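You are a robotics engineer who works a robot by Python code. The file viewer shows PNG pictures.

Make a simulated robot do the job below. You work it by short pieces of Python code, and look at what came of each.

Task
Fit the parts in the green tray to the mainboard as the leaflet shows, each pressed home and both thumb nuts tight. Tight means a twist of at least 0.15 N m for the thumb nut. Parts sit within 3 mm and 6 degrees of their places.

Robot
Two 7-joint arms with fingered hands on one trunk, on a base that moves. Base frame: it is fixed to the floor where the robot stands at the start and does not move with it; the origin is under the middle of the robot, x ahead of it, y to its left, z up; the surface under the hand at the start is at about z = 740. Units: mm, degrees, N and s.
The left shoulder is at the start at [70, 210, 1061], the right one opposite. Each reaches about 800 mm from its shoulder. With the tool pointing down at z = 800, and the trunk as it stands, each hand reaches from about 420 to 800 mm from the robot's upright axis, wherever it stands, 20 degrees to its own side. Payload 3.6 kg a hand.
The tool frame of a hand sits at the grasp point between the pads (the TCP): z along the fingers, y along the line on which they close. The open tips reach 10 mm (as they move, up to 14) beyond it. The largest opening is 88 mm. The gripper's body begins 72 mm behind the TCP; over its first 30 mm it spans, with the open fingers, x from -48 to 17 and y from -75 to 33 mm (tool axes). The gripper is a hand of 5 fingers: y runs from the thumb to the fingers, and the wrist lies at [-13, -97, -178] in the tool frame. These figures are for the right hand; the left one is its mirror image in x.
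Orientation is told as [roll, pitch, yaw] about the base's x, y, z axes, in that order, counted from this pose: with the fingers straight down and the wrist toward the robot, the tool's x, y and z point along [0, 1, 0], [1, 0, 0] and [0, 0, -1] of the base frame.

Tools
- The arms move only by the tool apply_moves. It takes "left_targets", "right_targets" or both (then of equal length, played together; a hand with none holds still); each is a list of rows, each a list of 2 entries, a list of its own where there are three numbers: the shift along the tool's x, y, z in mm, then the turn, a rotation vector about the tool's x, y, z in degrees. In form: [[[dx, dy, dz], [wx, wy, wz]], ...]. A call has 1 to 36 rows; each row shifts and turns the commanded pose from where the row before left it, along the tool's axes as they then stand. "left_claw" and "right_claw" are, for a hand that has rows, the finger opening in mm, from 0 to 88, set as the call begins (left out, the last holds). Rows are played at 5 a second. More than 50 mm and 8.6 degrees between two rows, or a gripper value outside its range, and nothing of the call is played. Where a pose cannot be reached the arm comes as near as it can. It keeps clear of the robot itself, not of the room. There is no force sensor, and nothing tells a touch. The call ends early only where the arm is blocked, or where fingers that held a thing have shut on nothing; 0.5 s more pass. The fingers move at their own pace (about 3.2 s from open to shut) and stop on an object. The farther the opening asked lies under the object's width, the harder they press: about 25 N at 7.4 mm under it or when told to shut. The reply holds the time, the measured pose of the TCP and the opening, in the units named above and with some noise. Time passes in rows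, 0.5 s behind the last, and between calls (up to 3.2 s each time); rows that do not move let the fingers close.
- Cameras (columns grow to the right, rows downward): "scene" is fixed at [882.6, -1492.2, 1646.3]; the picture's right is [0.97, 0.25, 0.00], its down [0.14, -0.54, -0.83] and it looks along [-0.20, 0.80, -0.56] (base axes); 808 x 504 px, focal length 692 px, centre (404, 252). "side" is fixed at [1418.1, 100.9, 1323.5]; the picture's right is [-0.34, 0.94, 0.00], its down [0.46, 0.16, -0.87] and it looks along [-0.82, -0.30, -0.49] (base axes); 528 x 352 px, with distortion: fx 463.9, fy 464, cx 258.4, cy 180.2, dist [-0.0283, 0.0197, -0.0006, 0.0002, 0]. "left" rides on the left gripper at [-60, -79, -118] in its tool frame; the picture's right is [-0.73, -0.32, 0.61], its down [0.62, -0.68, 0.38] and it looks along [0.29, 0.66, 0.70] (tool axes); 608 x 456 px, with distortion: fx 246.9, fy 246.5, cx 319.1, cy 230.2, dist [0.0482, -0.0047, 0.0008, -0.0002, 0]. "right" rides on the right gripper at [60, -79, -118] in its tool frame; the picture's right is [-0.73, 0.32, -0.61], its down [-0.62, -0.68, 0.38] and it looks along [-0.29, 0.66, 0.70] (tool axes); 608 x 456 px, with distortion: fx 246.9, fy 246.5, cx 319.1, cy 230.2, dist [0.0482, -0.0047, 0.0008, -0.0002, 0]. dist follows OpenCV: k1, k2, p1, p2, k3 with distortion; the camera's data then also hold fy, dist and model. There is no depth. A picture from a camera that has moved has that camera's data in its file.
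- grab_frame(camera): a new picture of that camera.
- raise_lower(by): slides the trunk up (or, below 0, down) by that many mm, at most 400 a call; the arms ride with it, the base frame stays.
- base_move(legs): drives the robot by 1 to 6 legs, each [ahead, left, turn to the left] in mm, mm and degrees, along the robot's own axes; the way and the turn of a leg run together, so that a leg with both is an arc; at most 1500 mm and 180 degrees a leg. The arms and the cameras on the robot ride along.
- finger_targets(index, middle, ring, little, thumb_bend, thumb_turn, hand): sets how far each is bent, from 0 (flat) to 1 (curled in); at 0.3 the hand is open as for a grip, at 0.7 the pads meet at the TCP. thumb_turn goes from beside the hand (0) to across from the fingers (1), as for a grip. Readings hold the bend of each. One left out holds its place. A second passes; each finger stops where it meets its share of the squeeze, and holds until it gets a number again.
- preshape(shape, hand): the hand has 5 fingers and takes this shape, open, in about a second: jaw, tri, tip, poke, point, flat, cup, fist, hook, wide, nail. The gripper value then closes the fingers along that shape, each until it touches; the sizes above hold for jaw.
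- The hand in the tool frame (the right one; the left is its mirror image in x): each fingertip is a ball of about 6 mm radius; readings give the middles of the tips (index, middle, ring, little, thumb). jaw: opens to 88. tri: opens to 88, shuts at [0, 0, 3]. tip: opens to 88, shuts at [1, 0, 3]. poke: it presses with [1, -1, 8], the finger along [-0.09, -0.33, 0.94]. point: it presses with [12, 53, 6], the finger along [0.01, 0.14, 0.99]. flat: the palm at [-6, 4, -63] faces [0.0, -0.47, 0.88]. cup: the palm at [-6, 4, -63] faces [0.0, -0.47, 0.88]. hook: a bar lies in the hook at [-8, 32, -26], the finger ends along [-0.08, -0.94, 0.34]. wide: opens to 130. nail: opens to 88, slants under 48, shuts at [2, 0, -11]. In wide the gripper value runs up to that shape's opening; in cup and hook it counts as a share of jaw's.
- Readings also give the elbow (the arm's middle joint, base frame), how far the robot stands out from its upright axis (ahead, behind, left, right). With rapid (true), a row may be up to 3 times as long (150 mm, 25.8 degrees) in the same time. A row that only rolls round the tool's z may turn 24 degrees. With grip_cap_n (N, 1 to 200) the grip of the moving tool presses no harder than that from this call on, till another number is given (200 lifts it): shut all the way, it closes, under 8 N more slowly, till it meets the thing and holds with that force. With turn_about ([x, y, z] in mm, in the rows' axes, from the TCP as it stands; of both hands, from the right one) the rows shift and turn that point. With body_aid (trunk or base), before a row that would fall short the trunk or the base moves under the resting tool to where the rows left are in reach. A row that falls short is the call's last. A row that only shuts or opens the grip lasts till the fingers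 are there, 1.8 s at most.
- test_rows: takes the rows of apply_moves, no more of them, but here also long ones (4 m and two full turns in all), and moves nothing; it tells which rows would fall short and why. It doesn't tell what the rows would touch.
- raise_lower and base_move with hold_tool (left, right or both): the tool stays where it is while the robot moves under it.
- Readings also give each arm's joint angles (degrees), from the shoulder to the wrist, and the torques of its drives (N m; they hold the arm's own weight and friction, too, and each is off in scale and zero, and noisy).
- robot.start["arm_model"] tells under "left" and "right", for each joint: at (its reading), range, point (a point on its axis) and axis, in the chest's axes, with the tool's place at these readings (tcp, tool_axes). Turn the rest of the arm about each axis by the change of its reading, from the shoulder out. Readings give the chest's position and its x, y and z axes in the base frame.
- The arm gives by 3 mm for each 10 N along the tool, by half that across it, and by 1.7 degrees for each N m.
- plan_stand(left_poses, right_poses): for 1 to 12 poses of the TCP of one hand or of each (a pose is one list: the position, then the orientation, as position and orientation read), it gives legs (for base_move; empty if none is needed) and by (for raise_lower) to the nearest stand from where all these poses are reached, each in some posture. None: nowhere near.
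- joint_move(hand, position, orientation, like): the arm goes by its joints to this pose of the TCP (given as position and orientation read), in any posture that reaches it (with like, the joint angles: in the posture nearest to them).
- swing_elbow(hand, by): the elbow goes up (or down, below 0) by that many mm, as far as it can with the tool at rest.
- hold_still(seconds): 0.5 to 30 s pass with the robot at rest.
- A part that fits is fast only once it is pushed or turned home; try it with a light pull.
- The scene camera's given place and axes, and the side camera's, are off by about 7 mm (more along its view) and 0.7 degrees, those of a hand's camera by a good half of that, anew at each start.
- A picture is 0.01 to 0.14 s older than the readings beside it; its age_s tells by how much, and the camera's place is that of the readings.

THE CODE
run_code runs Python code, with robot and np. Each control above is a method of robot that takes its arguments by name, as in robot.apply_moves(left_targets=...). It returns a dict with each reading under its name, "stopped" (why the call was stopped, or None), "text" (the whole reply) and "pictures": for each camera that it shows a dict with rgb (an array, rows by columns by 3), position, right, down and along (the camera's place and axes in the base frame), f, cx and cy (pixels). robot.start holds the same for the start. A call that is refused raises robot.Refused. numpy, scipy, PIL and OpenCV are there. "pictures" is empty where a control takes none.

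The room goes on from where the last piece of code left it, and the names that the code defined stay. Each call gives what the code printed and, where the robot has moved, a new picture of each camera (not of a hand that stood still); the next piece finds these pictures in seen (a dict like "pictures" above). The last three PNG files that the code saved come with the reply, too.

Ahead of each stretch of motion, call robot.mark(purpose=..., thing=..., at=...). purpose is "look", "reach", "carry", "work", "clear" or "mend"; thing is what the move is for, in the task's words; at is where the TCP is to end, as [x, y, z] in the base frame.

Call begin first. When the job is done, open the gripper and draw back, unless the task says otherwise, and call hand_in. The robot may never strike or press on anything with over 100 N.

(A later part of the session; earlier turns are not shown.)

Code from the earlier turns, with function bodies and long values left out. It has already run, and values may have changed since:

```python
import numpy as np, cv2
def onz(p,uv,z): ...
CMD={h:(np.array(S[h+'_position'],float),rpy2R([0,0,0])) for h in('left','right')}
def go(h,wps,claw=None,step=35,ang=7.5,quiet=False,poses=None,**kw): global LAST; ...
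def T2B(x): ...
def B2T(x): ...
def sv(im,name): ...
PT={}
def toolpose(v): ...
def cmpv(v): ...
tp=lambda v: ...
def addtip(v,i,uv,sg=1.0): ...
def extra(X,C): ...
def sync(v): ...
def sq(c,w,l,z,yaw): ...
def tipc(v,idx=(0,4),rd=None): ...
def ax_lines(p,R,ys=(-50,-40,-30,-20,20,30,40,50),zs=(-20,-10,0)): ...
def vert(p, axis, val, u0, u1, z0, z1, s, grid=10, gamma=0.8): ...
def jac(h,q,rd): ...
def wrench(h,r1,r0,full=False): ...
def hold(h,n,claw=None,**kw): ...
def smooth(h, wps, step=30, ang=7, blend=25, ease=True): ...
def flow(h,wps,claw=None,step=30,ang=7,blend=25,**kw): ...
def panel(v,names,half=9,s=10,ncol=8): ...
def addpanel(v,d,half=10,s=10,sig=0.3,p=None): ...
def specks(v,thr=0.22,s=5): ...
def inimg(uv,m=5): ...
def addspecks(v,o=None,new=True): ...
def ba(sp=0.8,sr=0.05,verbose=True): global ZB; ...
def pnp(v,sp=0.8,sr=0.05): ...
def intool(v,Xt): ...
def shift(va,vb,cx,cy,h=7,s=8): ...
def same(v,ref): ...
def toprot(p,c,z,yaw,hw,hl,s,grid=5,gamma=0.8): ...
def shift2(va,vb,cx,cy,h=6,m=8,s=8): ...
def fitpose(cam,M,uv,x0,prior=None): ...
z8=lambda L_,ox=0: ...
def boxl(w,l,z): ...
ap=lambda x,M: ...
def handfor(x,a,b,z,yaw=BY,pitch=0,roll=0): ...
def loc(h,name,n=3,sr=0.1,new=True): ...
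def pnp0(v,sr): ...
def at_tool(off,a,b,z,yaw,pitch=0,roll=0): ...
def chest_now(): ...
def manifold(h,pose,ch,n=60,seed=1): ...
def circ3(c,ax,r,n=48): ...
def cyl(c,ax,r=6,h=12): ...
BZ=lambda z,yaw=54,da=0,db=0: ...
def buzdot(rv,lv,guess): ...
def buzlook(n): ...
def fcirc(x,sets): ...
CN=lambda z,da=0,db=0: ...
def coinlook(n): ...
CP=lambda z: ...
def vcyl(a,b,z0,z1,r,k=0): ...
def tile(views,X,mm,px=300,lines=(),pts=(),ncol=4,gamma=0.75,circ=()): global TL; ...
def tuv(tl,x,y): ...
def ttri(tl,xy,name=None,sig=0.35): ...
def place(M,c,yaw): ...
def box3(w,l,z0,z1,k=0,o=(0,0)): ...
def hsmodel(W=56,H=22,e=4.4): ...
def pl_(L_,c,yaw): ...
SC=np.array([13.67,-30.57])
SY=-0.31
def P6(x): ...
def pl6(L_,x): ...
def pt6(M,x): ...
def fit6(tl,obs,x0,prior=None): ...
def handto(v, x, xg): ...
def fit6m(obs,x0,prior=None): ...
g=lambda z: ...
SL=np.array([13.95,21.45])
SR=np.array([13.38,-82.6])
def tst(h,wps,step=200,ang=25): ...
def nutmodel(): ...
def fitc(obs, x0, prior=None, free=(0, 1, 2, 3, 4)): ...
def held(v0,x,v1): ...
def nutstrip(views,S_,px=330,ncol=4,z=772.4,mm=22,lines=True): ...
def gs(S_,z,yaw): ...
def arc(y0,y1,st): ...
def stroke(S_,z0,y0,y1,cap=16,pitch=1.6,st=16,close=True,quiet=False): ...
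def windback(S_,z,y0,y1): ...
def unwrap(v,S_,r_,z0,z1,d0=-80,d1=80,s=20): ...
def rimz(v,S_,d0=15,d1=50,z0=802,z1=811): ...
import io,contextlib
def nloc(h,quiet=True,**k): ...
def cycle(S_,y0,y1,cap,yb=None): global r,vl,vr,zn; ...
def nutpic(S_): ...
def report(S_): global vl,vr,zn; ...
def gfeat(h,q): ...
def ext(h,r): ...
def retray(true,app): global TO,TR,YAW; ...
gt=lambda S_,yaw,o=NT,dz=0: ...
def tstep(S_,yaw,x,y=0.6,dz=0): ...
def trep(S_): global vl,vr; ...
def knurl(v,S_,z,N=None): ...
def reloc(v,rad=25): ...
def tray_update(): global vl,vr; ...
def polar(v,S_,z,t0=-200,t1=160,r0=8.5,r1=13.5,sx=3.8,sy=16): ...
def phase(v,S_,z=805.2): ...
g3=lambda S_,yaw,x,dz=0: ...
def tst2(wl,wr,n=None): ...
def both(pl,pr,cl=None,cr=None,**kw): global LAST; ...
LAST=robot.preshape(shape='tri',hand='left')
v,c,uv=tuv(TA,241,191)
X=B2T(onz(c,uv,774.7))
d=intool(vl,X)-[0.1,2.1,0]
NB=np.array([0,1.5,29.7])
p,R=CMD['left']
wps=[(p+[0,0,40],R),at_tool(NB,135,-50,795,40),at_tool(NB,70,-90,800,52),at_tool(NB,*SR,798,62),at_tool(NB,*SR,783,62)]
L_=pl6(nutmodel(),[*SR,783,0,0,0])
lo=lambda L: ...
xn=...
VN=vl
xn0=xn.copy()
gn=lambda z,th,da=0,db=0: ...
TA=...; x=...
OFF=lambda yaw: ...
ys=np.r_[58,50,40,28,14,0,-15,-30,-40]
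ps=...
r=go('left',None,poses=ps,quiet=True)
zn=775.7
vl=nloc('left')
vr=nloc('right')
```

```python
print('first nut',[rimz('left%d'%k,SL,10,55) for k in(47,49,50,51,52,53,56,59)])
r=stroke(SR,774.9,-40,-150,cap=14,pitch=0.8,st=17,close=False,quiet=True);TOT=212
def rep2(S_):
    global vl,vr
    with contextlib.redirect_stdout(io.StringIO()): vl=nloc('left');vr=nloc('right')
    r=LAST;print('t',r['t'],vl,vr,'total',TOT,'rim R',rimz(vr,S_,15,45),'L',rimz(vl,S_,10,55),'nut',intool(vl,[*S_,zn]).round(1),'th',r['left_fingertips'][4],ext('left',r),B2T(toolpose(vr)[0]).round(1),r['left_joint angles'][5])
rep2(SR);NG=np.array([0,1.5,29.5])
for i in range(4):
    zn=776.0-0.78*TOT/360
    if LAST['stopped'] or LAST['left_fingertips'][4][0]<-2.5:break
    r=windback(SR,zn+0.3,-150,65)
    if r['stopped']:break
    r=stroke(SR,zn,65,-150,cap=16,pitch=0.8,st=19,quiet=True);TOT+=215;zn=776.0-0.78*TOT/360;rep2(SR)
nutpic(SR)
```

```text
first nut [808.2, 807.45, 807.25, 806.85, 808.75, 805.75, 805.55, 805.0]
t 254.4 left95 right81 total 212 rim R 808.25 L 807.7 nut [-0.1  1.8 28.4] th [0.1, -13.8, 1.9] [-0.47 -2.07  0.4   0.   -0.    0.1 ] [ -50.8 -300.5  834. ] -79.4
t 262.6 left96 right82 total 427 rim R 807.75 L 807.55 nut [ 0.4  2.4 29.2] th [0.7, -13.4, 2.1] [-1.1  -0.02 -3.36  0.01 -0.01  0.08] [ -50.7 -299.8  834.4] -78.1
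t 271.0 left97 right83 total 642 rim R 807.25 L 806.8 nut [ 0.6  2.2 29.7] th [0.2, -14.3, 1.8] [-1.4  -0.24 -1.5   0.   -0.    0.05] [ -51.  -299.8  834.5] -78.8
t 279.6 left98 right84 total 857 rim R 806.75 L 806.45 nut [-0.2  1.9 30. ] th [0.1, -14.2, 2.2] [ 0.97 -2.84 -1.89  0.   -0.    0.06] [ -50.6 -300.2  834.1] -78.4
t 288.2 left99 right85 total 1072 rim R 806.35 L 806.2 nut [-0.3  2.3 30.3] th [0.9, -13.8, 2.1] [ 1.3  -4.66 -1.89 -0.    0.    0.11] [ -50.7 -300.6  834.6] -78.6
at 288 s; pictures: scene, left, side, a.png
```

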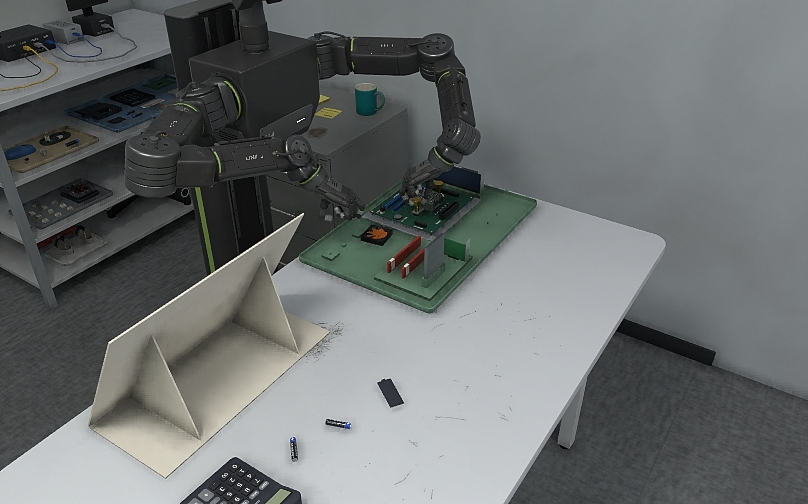

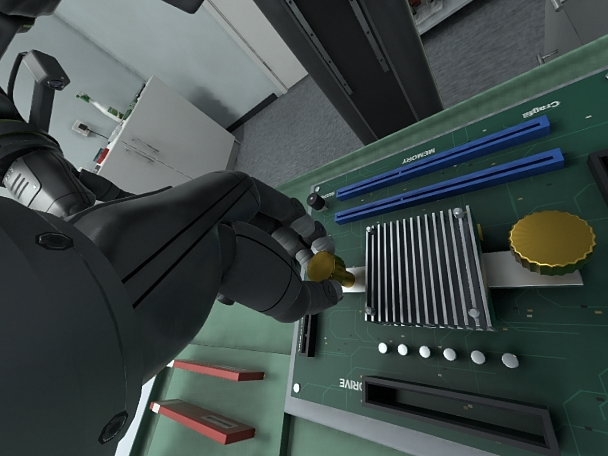

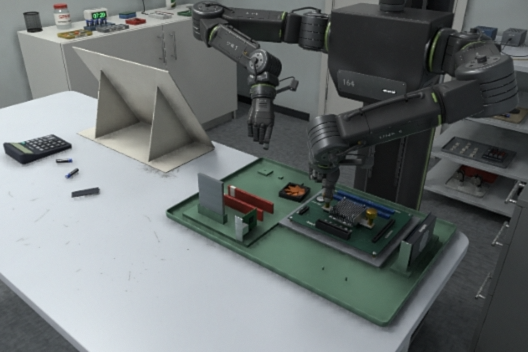

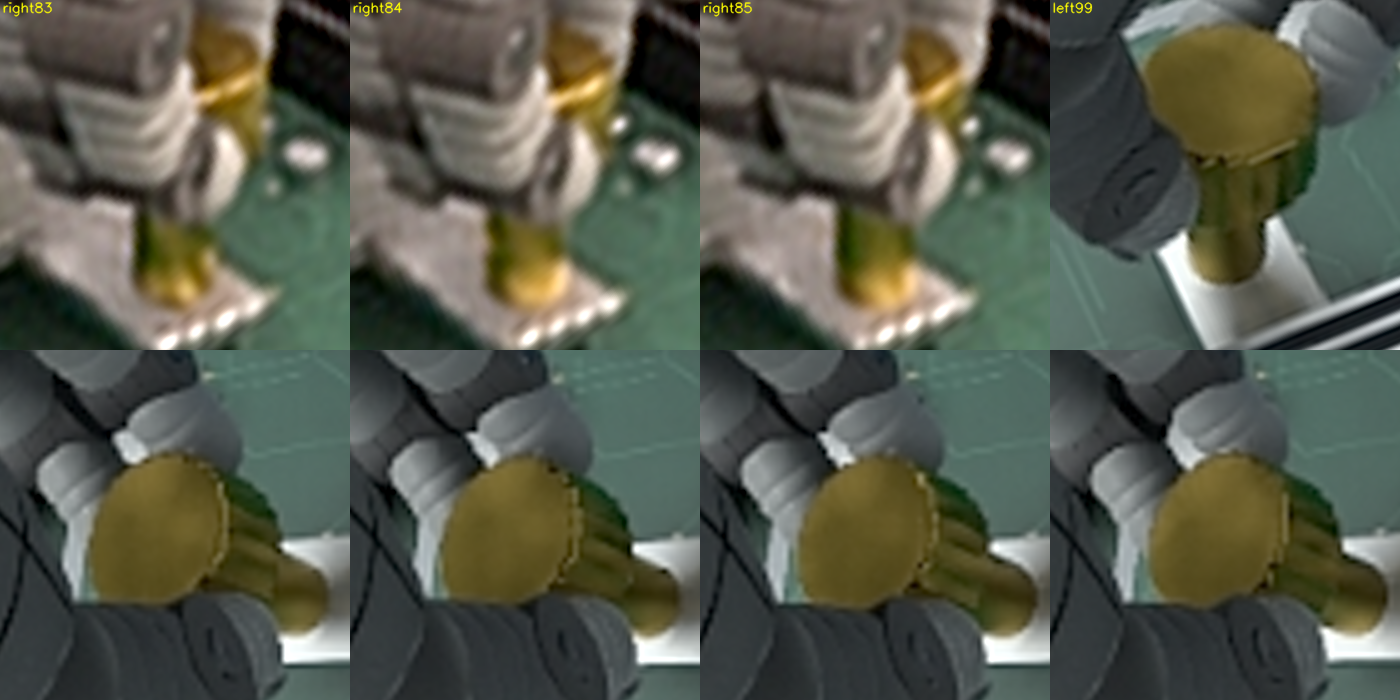

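```python
def seated(): return LAST['stopped'] or LAST['left_fingertips'][4][0]<-2.0
OFF=lambda yaw:np.array([np.interp(yaw,[-160,-90,-40,10,62],[0.2,1.0,0.9,0.6,0.0]),np.interp(yaw,[-160,-90,-40,10,62],[-2.1,-1.4,-0.9,0.3,0.0])])
windback(SR,zn+0.3,-150,65);r=stroke(SR,zn,65,-150,cap=16,pitch=0.8,st=19,quiet=True);TOT+=215;zn=776.0-0.78*TOT/360;rep2(SR)
if not seated():
    windback(SR,zn+0.6,-150,65);r=stroke(SR,zn-1.0,65,-80,cap=20,pitch=0.8,st=19,quiet=True);TOT+=145;zn=772.9;rep2(SR);y=-80
    for y1 in(-103,-126,-149):
        if seated():break
        r=go('left',None,poses=[gs(SR,zn-1.5,(y+y1)/2),gs(SR,zn-1.5,y1)],quiet=True);TOT+=y-y1;y=y1;rep2(SR)
nutpic(SR)
```

```text
t 297.1 left100 right86 total 1287 rim R 806.1 L 805.6 nut [-0.4  1.7 30.8] th [1.4, -13.8, 3.0] [-0.51 -2.4  -0.73  0.   -0.    0.03] [ -50.8 -300.4  834.5] -78.6
t 304.9 left101 right87 total 1432 rim R 810.95 L 807.25 nut [-0.3  2.  31.9] th [0.1, -14.9, 1.9] [ 1.7  -1.29  3.02  0.01 -0.02  0.11] [ -50.8 -300.2  834.6] -33.8
t 305.9 left102 right88 total 1455 rim R 806.65 L 807.85 nut [-0.3  1.9 31.8] th [0.1, -14.9, 1.9] [ 1.88 -1.95  2.48  0.01 -0.01  0.14] [ -50.7 -300.4  834.5] -51.1
t 306.9 left103 right89 total 1478 rim R 806.15 L 807.85 nut [-0.2  1.8 31.4] th [0.1, -14.9, 1.9] [ 1.17 -2.05  1.36  0.01 -0.01  0.08] [ -50.9 -300.3  834.5] -67.6
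t 307.9 left104 right90 total 1501 rim R 805.6 L 804.95 nut [-0.3  1.5 31.6] th [-0.9, -13.7, 1.4] [ 0.24 -3.7   0.94  0.   -0.    0.07] [ -50.8 -300.3  834.5] -79.2
at 308 s; pictures: scene, side, a.png
```

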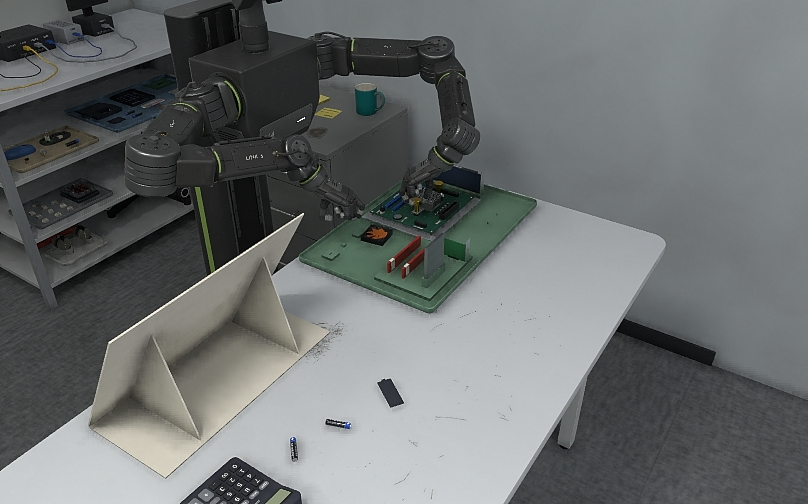

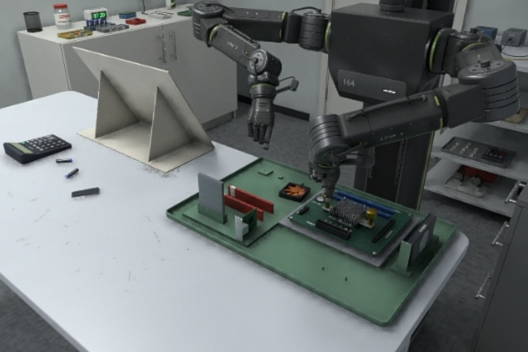

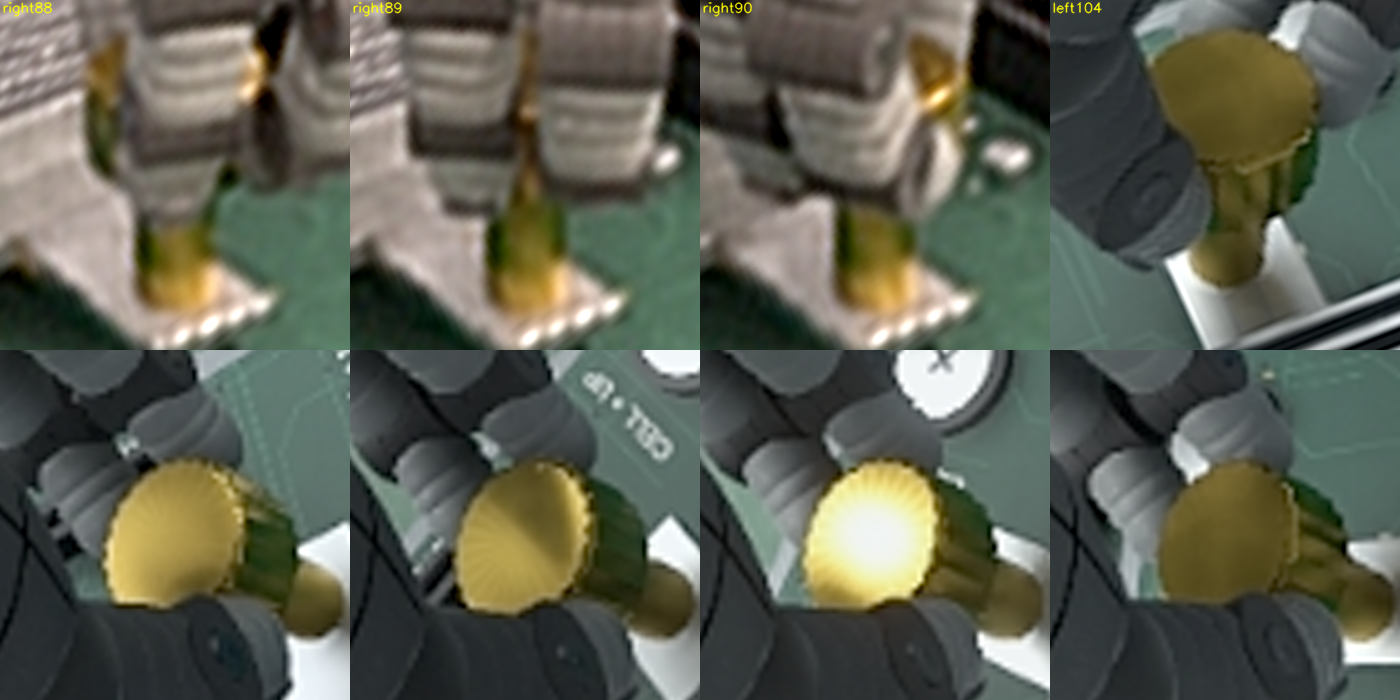

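```python
windback(SR,zn-0.3,-149,45)
vl=nloc('left');sync(vl);print(intool(vl,[*SR,zn]))
g4=lambda yaw,x=0,y=1.6,dz=0:gt(SR+[np.interp(yaw,[-40,45],[0.8,0]),np.interp(yaw,[-60,10],[-0.9,0])],yaw,np.array([x,y,30.3]),dz)
r=go('left',None,poses=[g4(45)]*4,claw=3,grip_cap_n=25,quiet=True);trep(SR);print(phase(vl,SR));y=45
while y>-90:
    r=go('left',None,poses=[g4(y-7,dz=-3.5),g4(y-14,dz=-3.5)],quiet=True);y-=14;TOT+=14;Ft,m=trep(SR);print(TOT,phase(vl,SR))
    if r['stopped'] or r['left_fingertips'][4][0]<-1.5 or m[5]>0.13 or abs(Ft[0])>4:break
nutpic(SR)
```

```text
left105 pnp n 17 rms px 0.07 | tool [ 11.78 -82.35 805.06] cmd- [ 0.73 -1.21 -2.96]
[-1.31  0.82 32.16]
t 313.6 left106 right91 yaw 45 nut [-0.3  1.7 29.4] idx [-8.0, 13.1, 2.8] th [-0.9, -14.1, 2.2] F tool [ 0.4 -0.6 -0. ] Mz 0.02 tau [-0.57, -0.44, -0.12] R [ -50.8 -300.3] [0.64, 0.64, 0.97, 0.98, 0.63, 1.0]
(-0.6, 60)
t 314.7 left107 right92 yaw 31 nut [-1.  2. 29.] idx [-8.0, 13.1, 2.8] th [-3.1, -13.0, 2.0] F tool [ 1.7 -1.  -6.5] Mz 0.01 tau [-0.36, 0.11, -0.12] R [ -51.1 -299.4] [0.63, 0.67, 1.0, 1.0, 0.63, 1.0]
1515 (-7.0, 42)
at 315 s; pictures: scene, left, side, a.png
```

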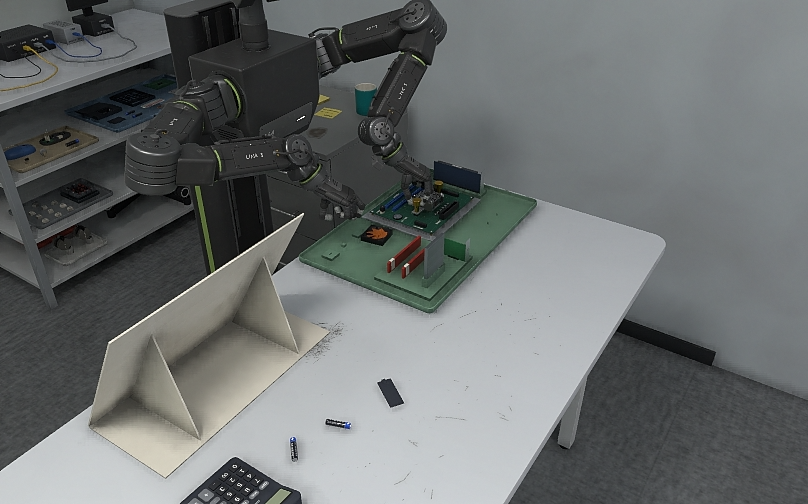

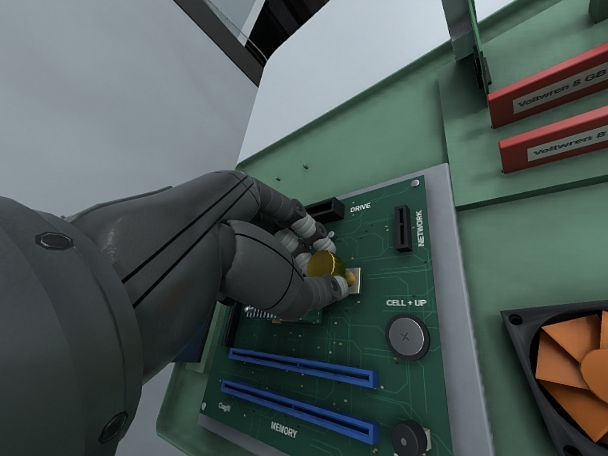

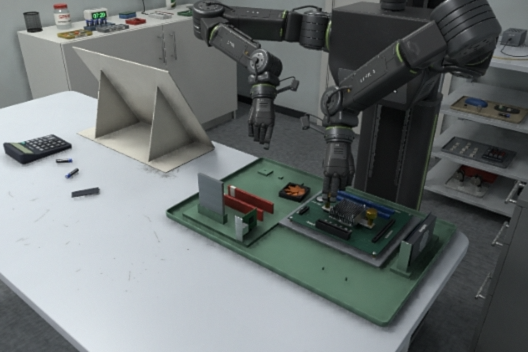

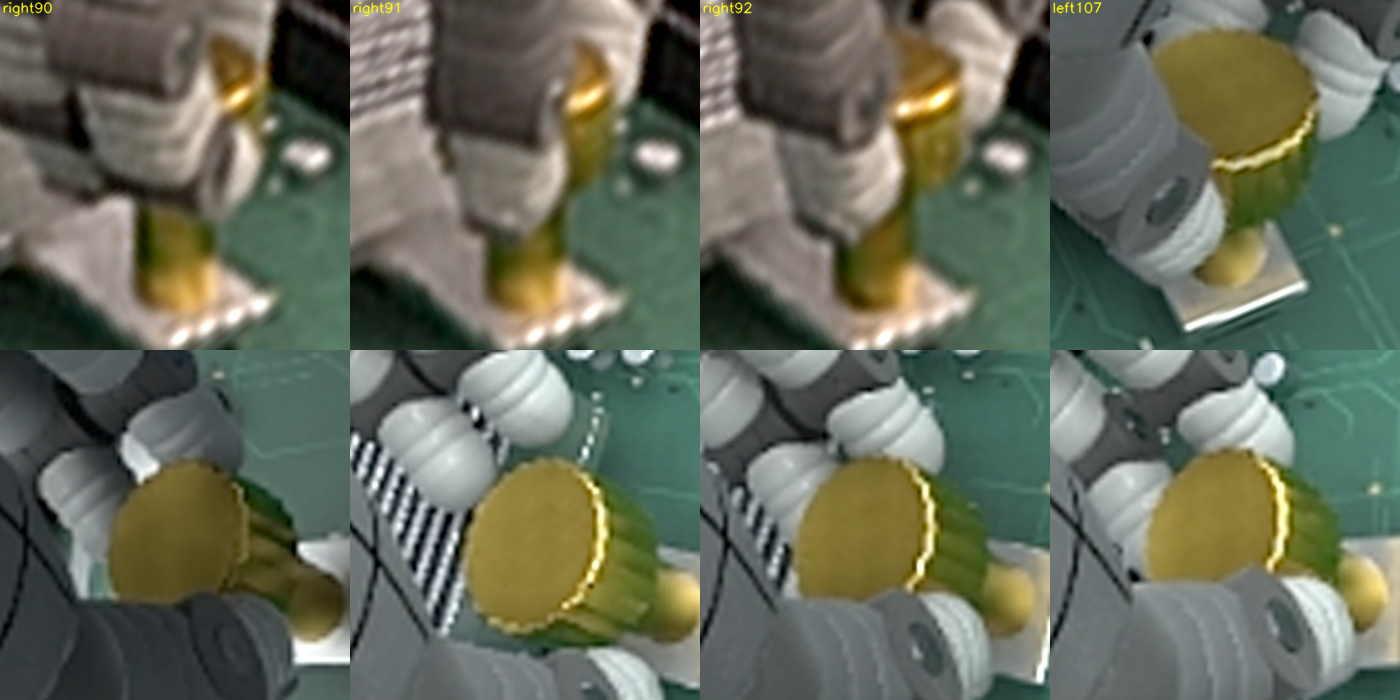

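```python
for i in range(3):
    y-=6.5
    r=go('left',None,poses=[g4(y,x=0.0,dz=-5)],quiet=True);Ft,m=trep(SR);print('   ',phase(vl,SR),r['left_fingertips'][1])
    if r['stopped'] or m[5]>0.2 or np.hypot(*Ft[:2])>6.5 or r['left_fingertips'][4][0]>0:break
nutpic(SR)
```

```text
t 315.4 left108 right93 yaw 24 nut [ 0.6  2.3 28.4] idx [-5.2, 14.3, 3.0] th [-1.3, -13.3, 2.4] F tool [  1.2  -1.  -11.2] Mz 0.06 tau [0.03, 0.47, -0.21] R [ -51.2 -300.6] [0.63, 0.67, 1.0, 1.0, 0.63, 1.0]
    (3.5, 57) [10.9, 10.0, 3.2]
t 316.3 left109 right94 yaw 18 nut [-0.6  1.6 28.3] idx [-5.7, 14.5, 3.0] th [-0.1, -14.3, 2.0] F tool [ 3.9 -0.1 -9.8] Mz 0.11 tau [-0.29, 0.94, -0.17] R [ -51.2 -299.8] [0.64, 0.65, 1.0, 1.0, 0.62, 1.0]
    (2.6, 54) [6.8, 12.1, 3.3]
t 317.0 left110 right95 yaw 12 nut [-1.2  1.3 28.1] idx [-5.7, 14.5, 3.0] th [-0.1, -14.3, 2.0] F tool [ 5.7 -1.5 -9.4] Mz 0.11 tau [-0.72, 0.8, -0.1] R [ -51.3 -299.7] [0.64, 0.65, 1.0, 1.0, 0.62, 1.0]
    (-2.3, 87) [6.0, 10.4, 3.2]
at 317 s; pictures: scene, left, side, a.png
```

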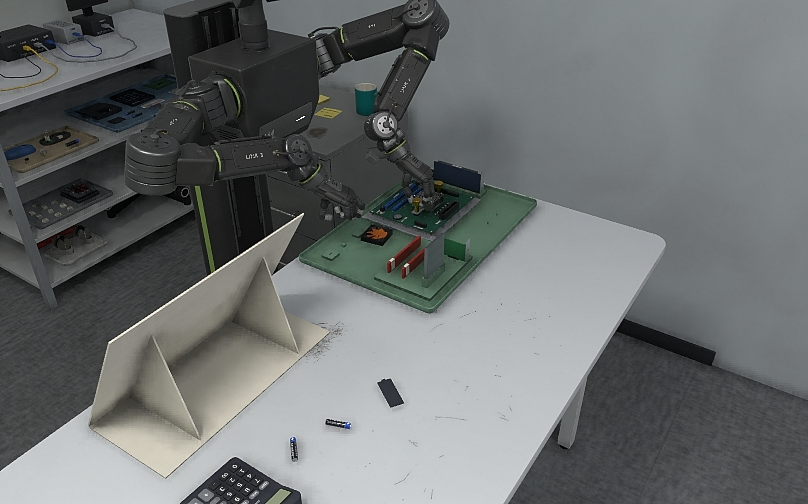

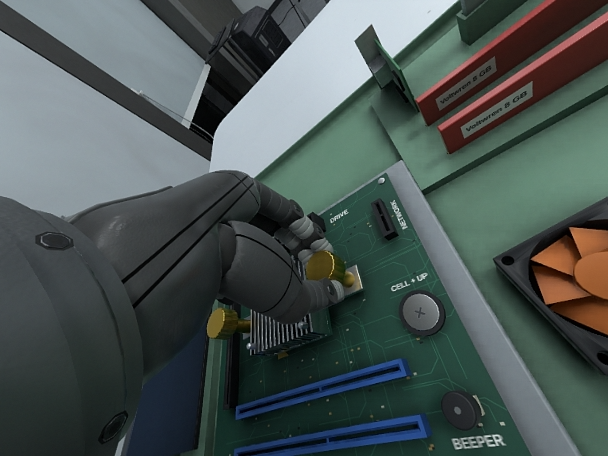

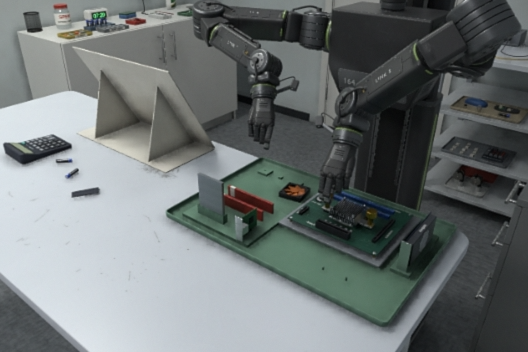

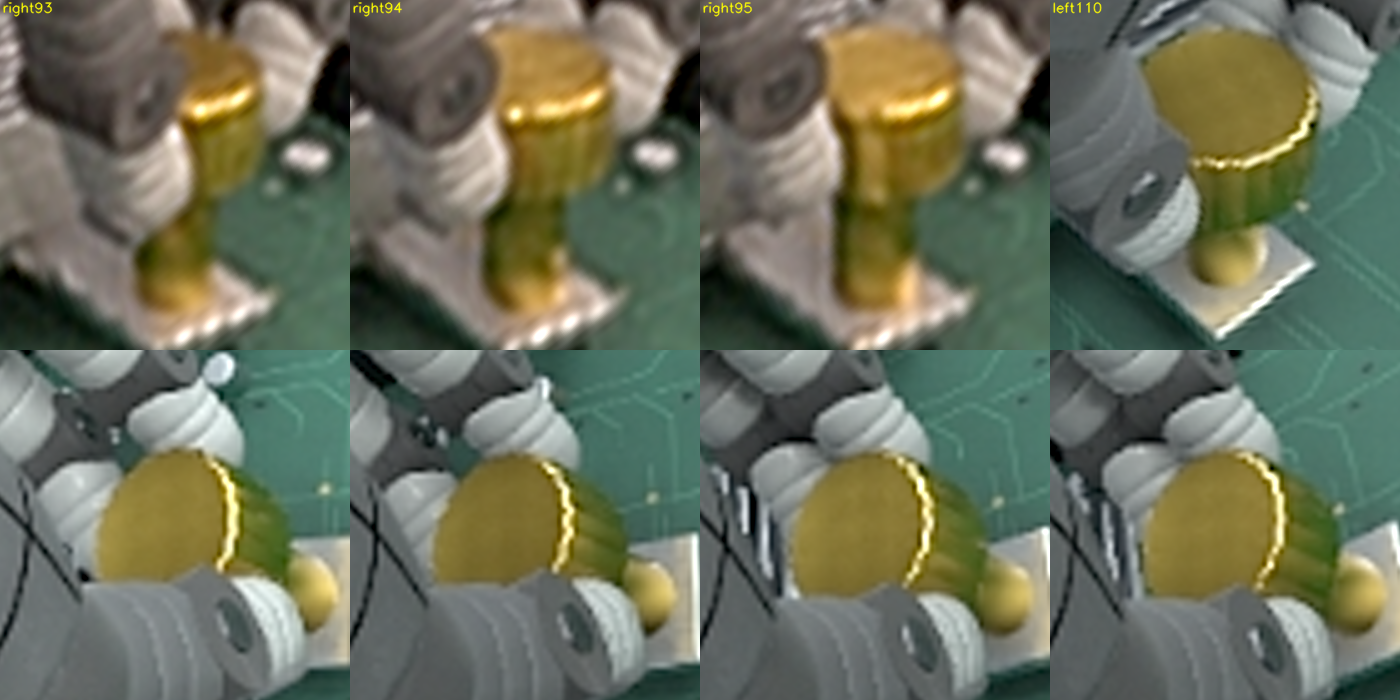

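```python
xx=0
for i in range(3):
    y-=7;xx=max(-1.8,xx-(0.9 if Ft[0]>4.5 else 0.3))
    r=go('left',None,poses=[g4(y,x=xx,dz=-5)],quiet=True);Ft,m=trep(SR);print('   ',phase(vl,SR),r['left_fingertips'][1])
    if r['stopped'] or m[5]>0.2 or np.hypot(*Ft[:2])>7.5 or r['left_fingertips'][4][0]>1.2:break
nutpic(SR)
```

```text
t 317.7 left111 right96 yaw 4 nut [-1.6  1.3 27.9] idx [-5.7, 14.5, 3.0] th [-0.1, -14.3, 2.0] F tool [  4.8  -0.8 -10.9] Mz 0.2 tau [-0.17, 1.02, -0.22] R [ -51.1 -299.7] [0.64, 0.66, 1.0, 1.0, 0.62, 1.0]
    (-7.5, 60) [6.0, 10.4, 3.2]
t 318.5 left112 right97 yaw -3 nut [-2.2  1.4 28.1] idx [-5.7, 14.5, 3.0] th [-0.9, -14.0, 2.1] F tool [ 3.5 -1.1 -7.7] Mz 0.19 tau [-0.31, 0.69, -0.22] R [ -51.1 -299.9] [0.64, 0.67, 1.0, 1.0, 0.62, 1.0]
    (4.1, 61) [6.2, 10.0, 2.4]
t 319.2 left113 right98 yaw -10 nut [-2.1  2.  28.1] idx [-8.4, 13.4, 2.7] th [-0.3, -13.3, 1.6] F tool [ 2.6 -2.  -6.5] Mz 0.19 tau [-0.45, 0.39, -0.23] R [ -51.2 -300. ] [0.63, 0.67, 1.0, 1.0, 0.62, 1.0]
    (2.6, 57) [7.4, 9.9, 2.3]
at 319 s; pictures: scene, left, side, a.png
```

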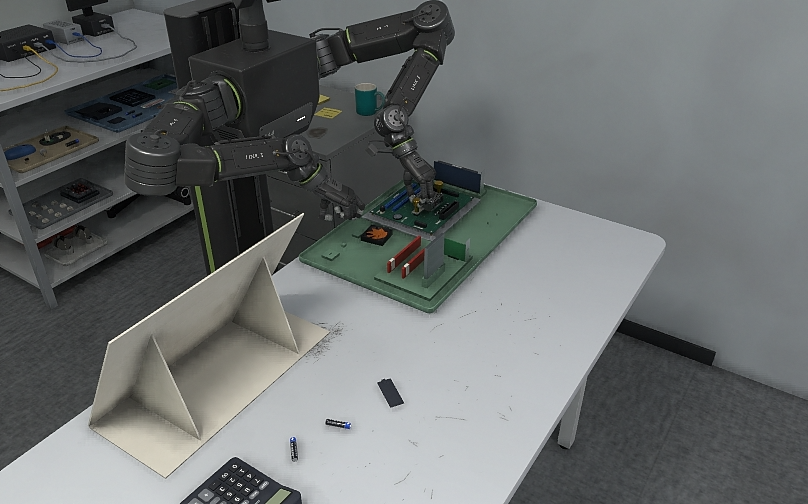

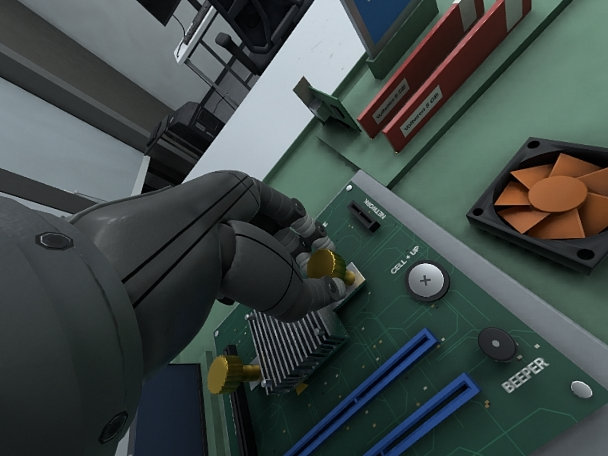

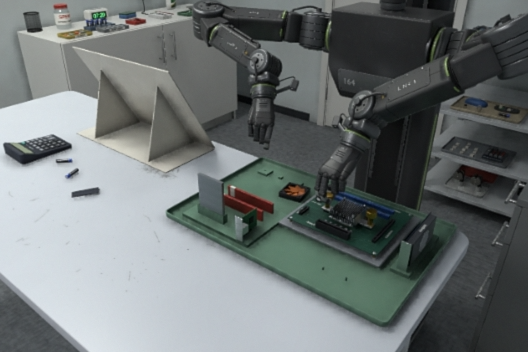

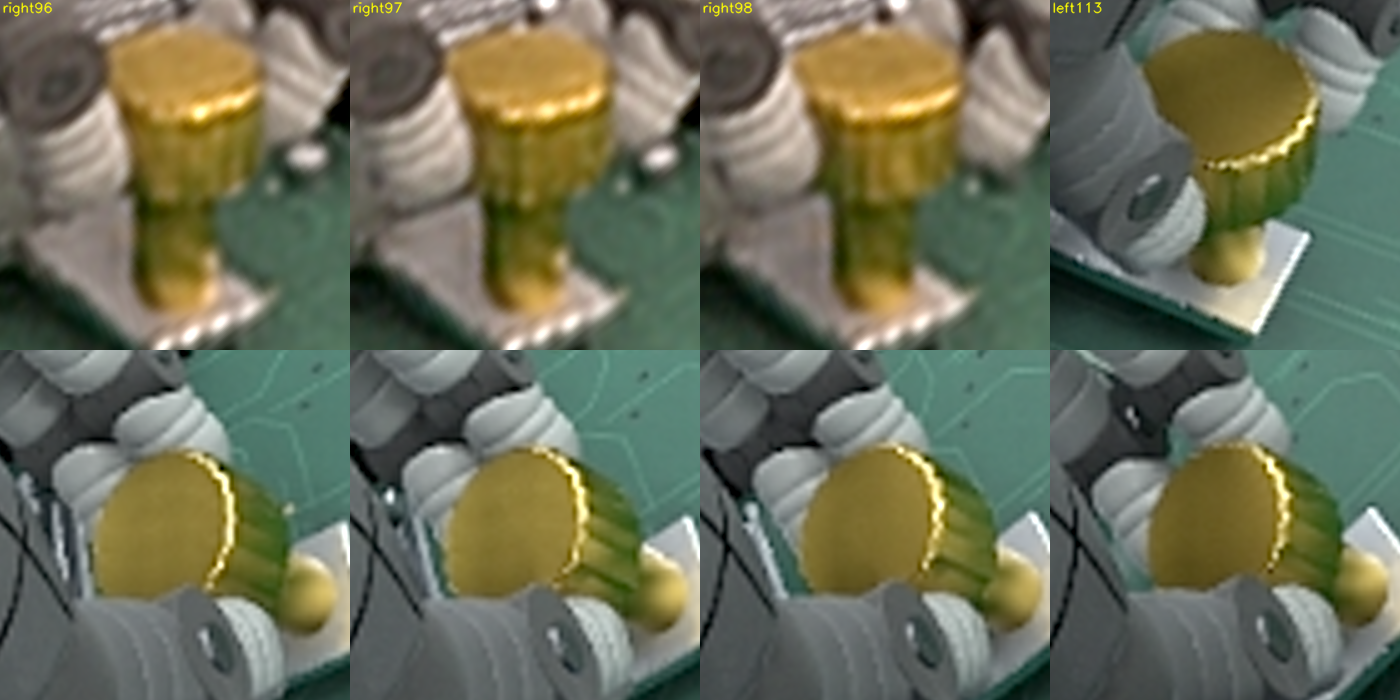

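```python
y-=7
r=go('left',None,poses=[g4(y,x=-0.9,dz=-4.5)],quiet=True);Ft,m=trep(SR);print('   ',phase(vl,SR),r['left_fingertips'][1])
robot.mark(purpose='clear',thing='thumb nut',at=g4(y,dz=25)[0].round(0).tolist())
r=go('left',None,poses=[g4(y,x=-1.2,dz=-3.0)]*2,claw=32,grip_cap_n=200,quiet=True);Ft,m=trep(SR);print('   ',phase(vl,SR),phase(vl,SL),rimz(vr,SR,-10,45))
nutpic(SR)
```

```text
t 319.9 left114 right99 yaw -17 nut [-1.7  2.  28.1] idx [-8.4, 13.4, 2.7] th [-0.3, -13.3, 1.6] F tool [ 3.4 -4.2 -7.7] Mz 0.24 tau [-0.63, 0.61, -0.23] R [ -51.1 -299.7] [0.63, 0.67, 1.0, 1.0, 0.62, 1.0]
    (-2.4, 39) [9.2, 9.6, 2.9]
t 320.9 left115 right100 yaw -17 nut [-1.5  2.1 27.5] idx [-8.4, 22.4, 3.0] th [-1.0, -22.2, 1.7] F tool [ 0.6 -1.3 -1.7] Mz 0.06 tau [-0.48, 0.09, -0.15] R [ -50.6 -300.3] [0.55, 0.57, 1.0, 1.0, 0.55, 1.0]
    (-1.0, 62) (4.0, 31) 805.65
at 321 s; pictures: scene, left, side, a.png
```

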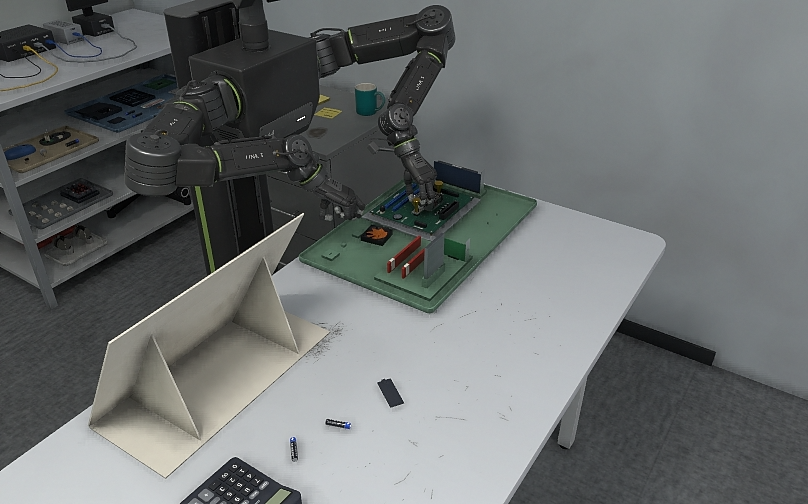

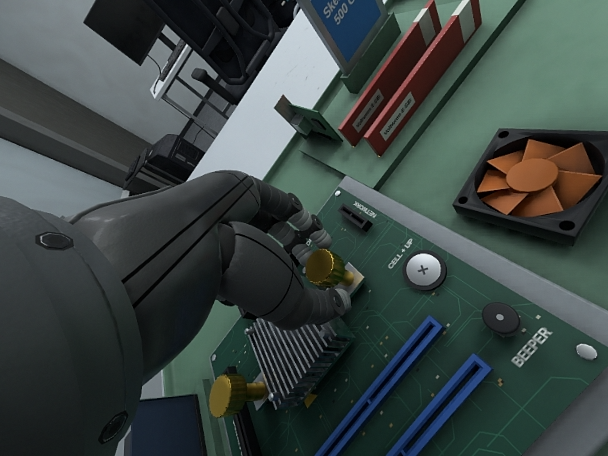

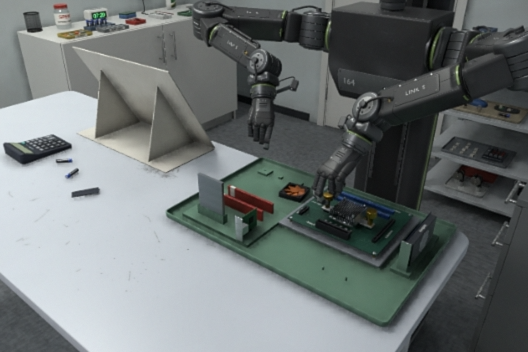

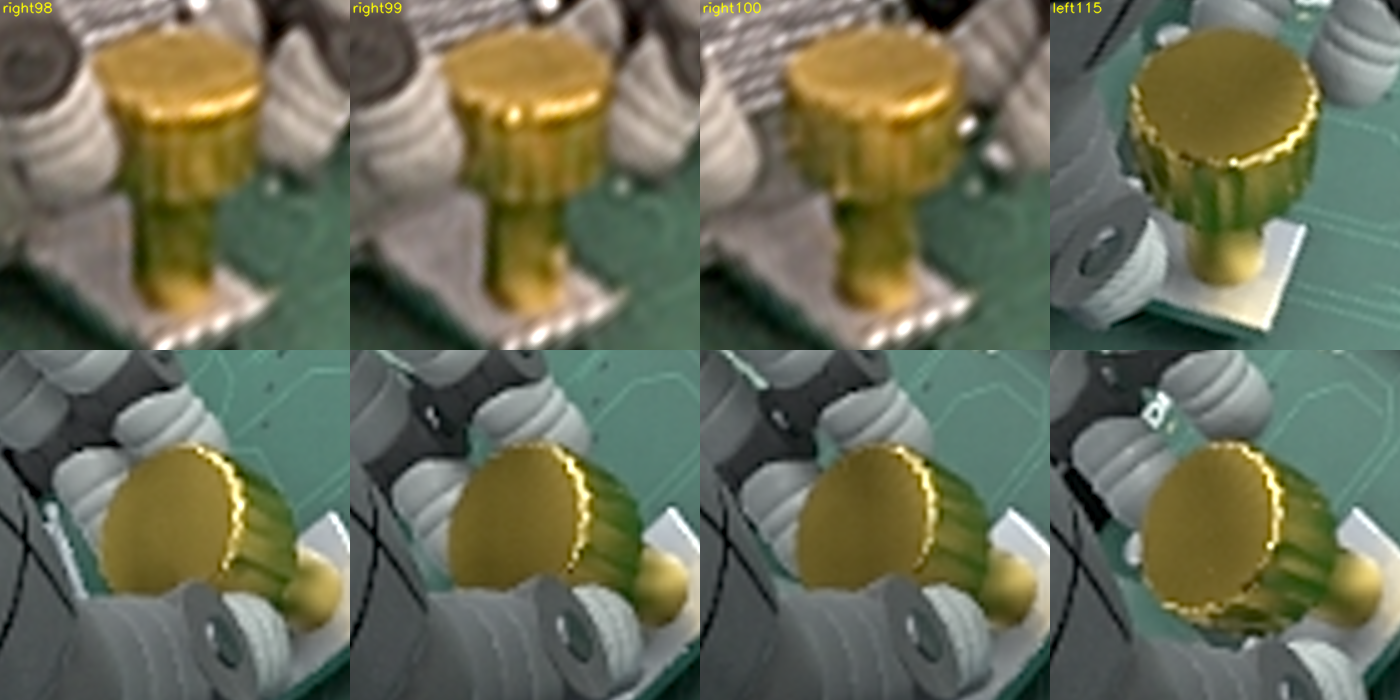

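```python
FC=np.mean([PT[k] for k in('fFL','fFR','fNL','fNR')],0);print(FC)
def fanmodel(W=57,H=14):
    return box3(W,W,0,H,0)+[(circ3([i*24.25,j*24.25,H],[0,0,1],2.6),1) for i in(1,-1) for j in(1,-1)]
xf0=np.array([FC[0],FC[1],742.2,0,0,8.4])
sv(tile(['left115','left94','right76','right100'],[*FC[:2],752],48,px=480,ncol=2,lines=pl6(fanmodel(),xf0)),'a.png');TA=TL
L_=pl6(box3(57,57,0,22,0)+[(circ3([i*24.25,j*24.25,z],[0,0,1],2),1) for i in(1,-1) for j in(1,-1) for z in(27.2,)],[*SC,768.3,0,0,SY])
sv(tile(['left104','left90','left84','right76'],[*SC,790],44,px=520,ncol=2,lines=L_),'b.png');TB=TL
```

```text
[ -27.87 -196.5   756.28]
at 321 s; pictures: a.png, b.png
```

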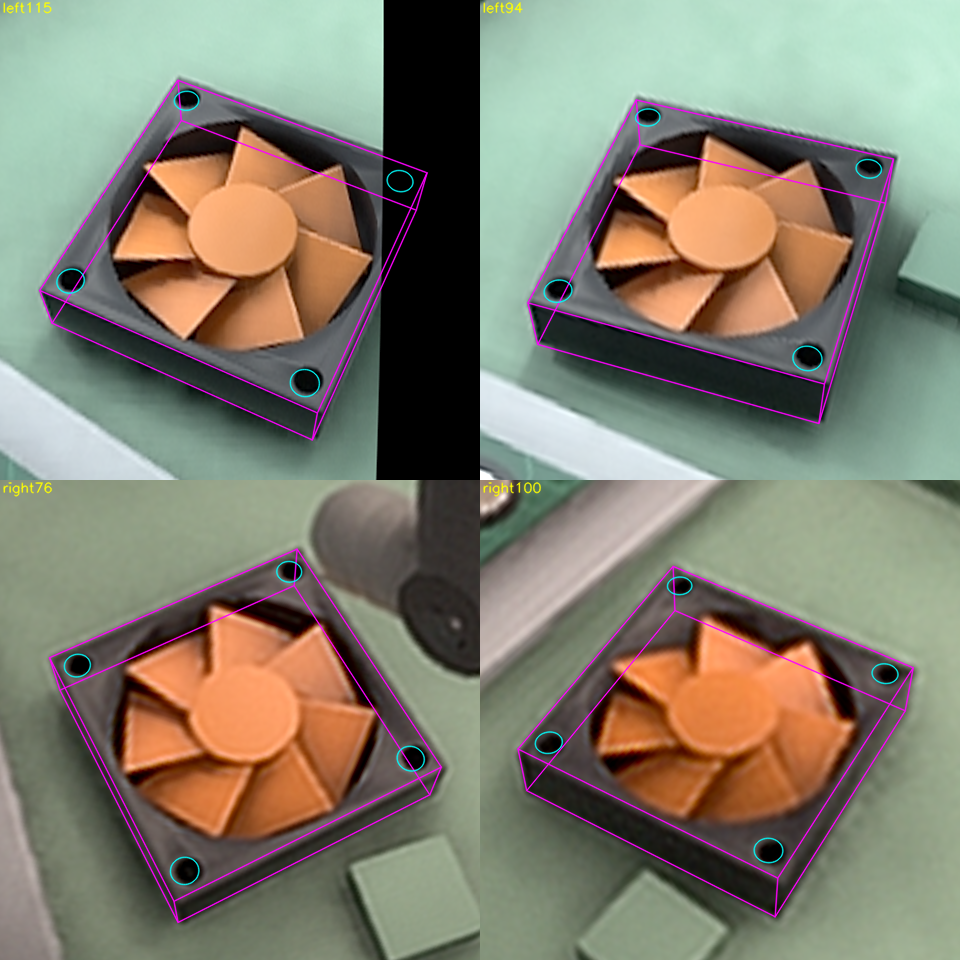

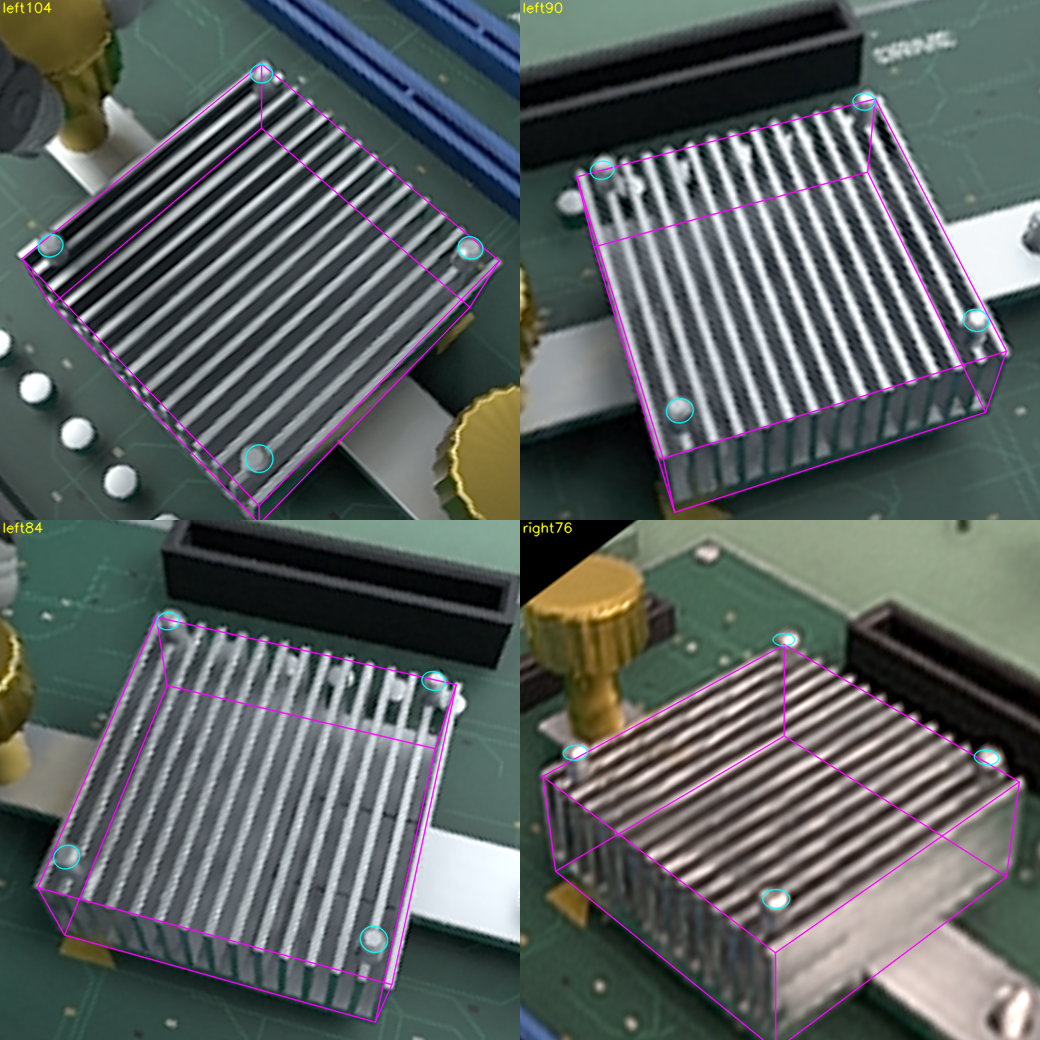

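```python
sv(tile(['left0','left1','left49','left46','left34','right25','side0','left2'],[20,128,785],105,px=400,ncol=4),'a.png');TA=TL
ims=[];TS=[]
for i,j in((1,1),(1,-1),(-1,1),(-1,-1)):
    X=pt6([i*24.25,j*24.25,27.2],[*SC,768.3,0,0,SY]);ims.append(tile(['left104','left90','left84','left115','right76'],X,6,px=200,ncol=5,pts=[T2B(X)]));TS.append(TL)
sv(np.vstack(ims),'b.png')
```

```text
at 321 s; pictures: a.png, b.png
```

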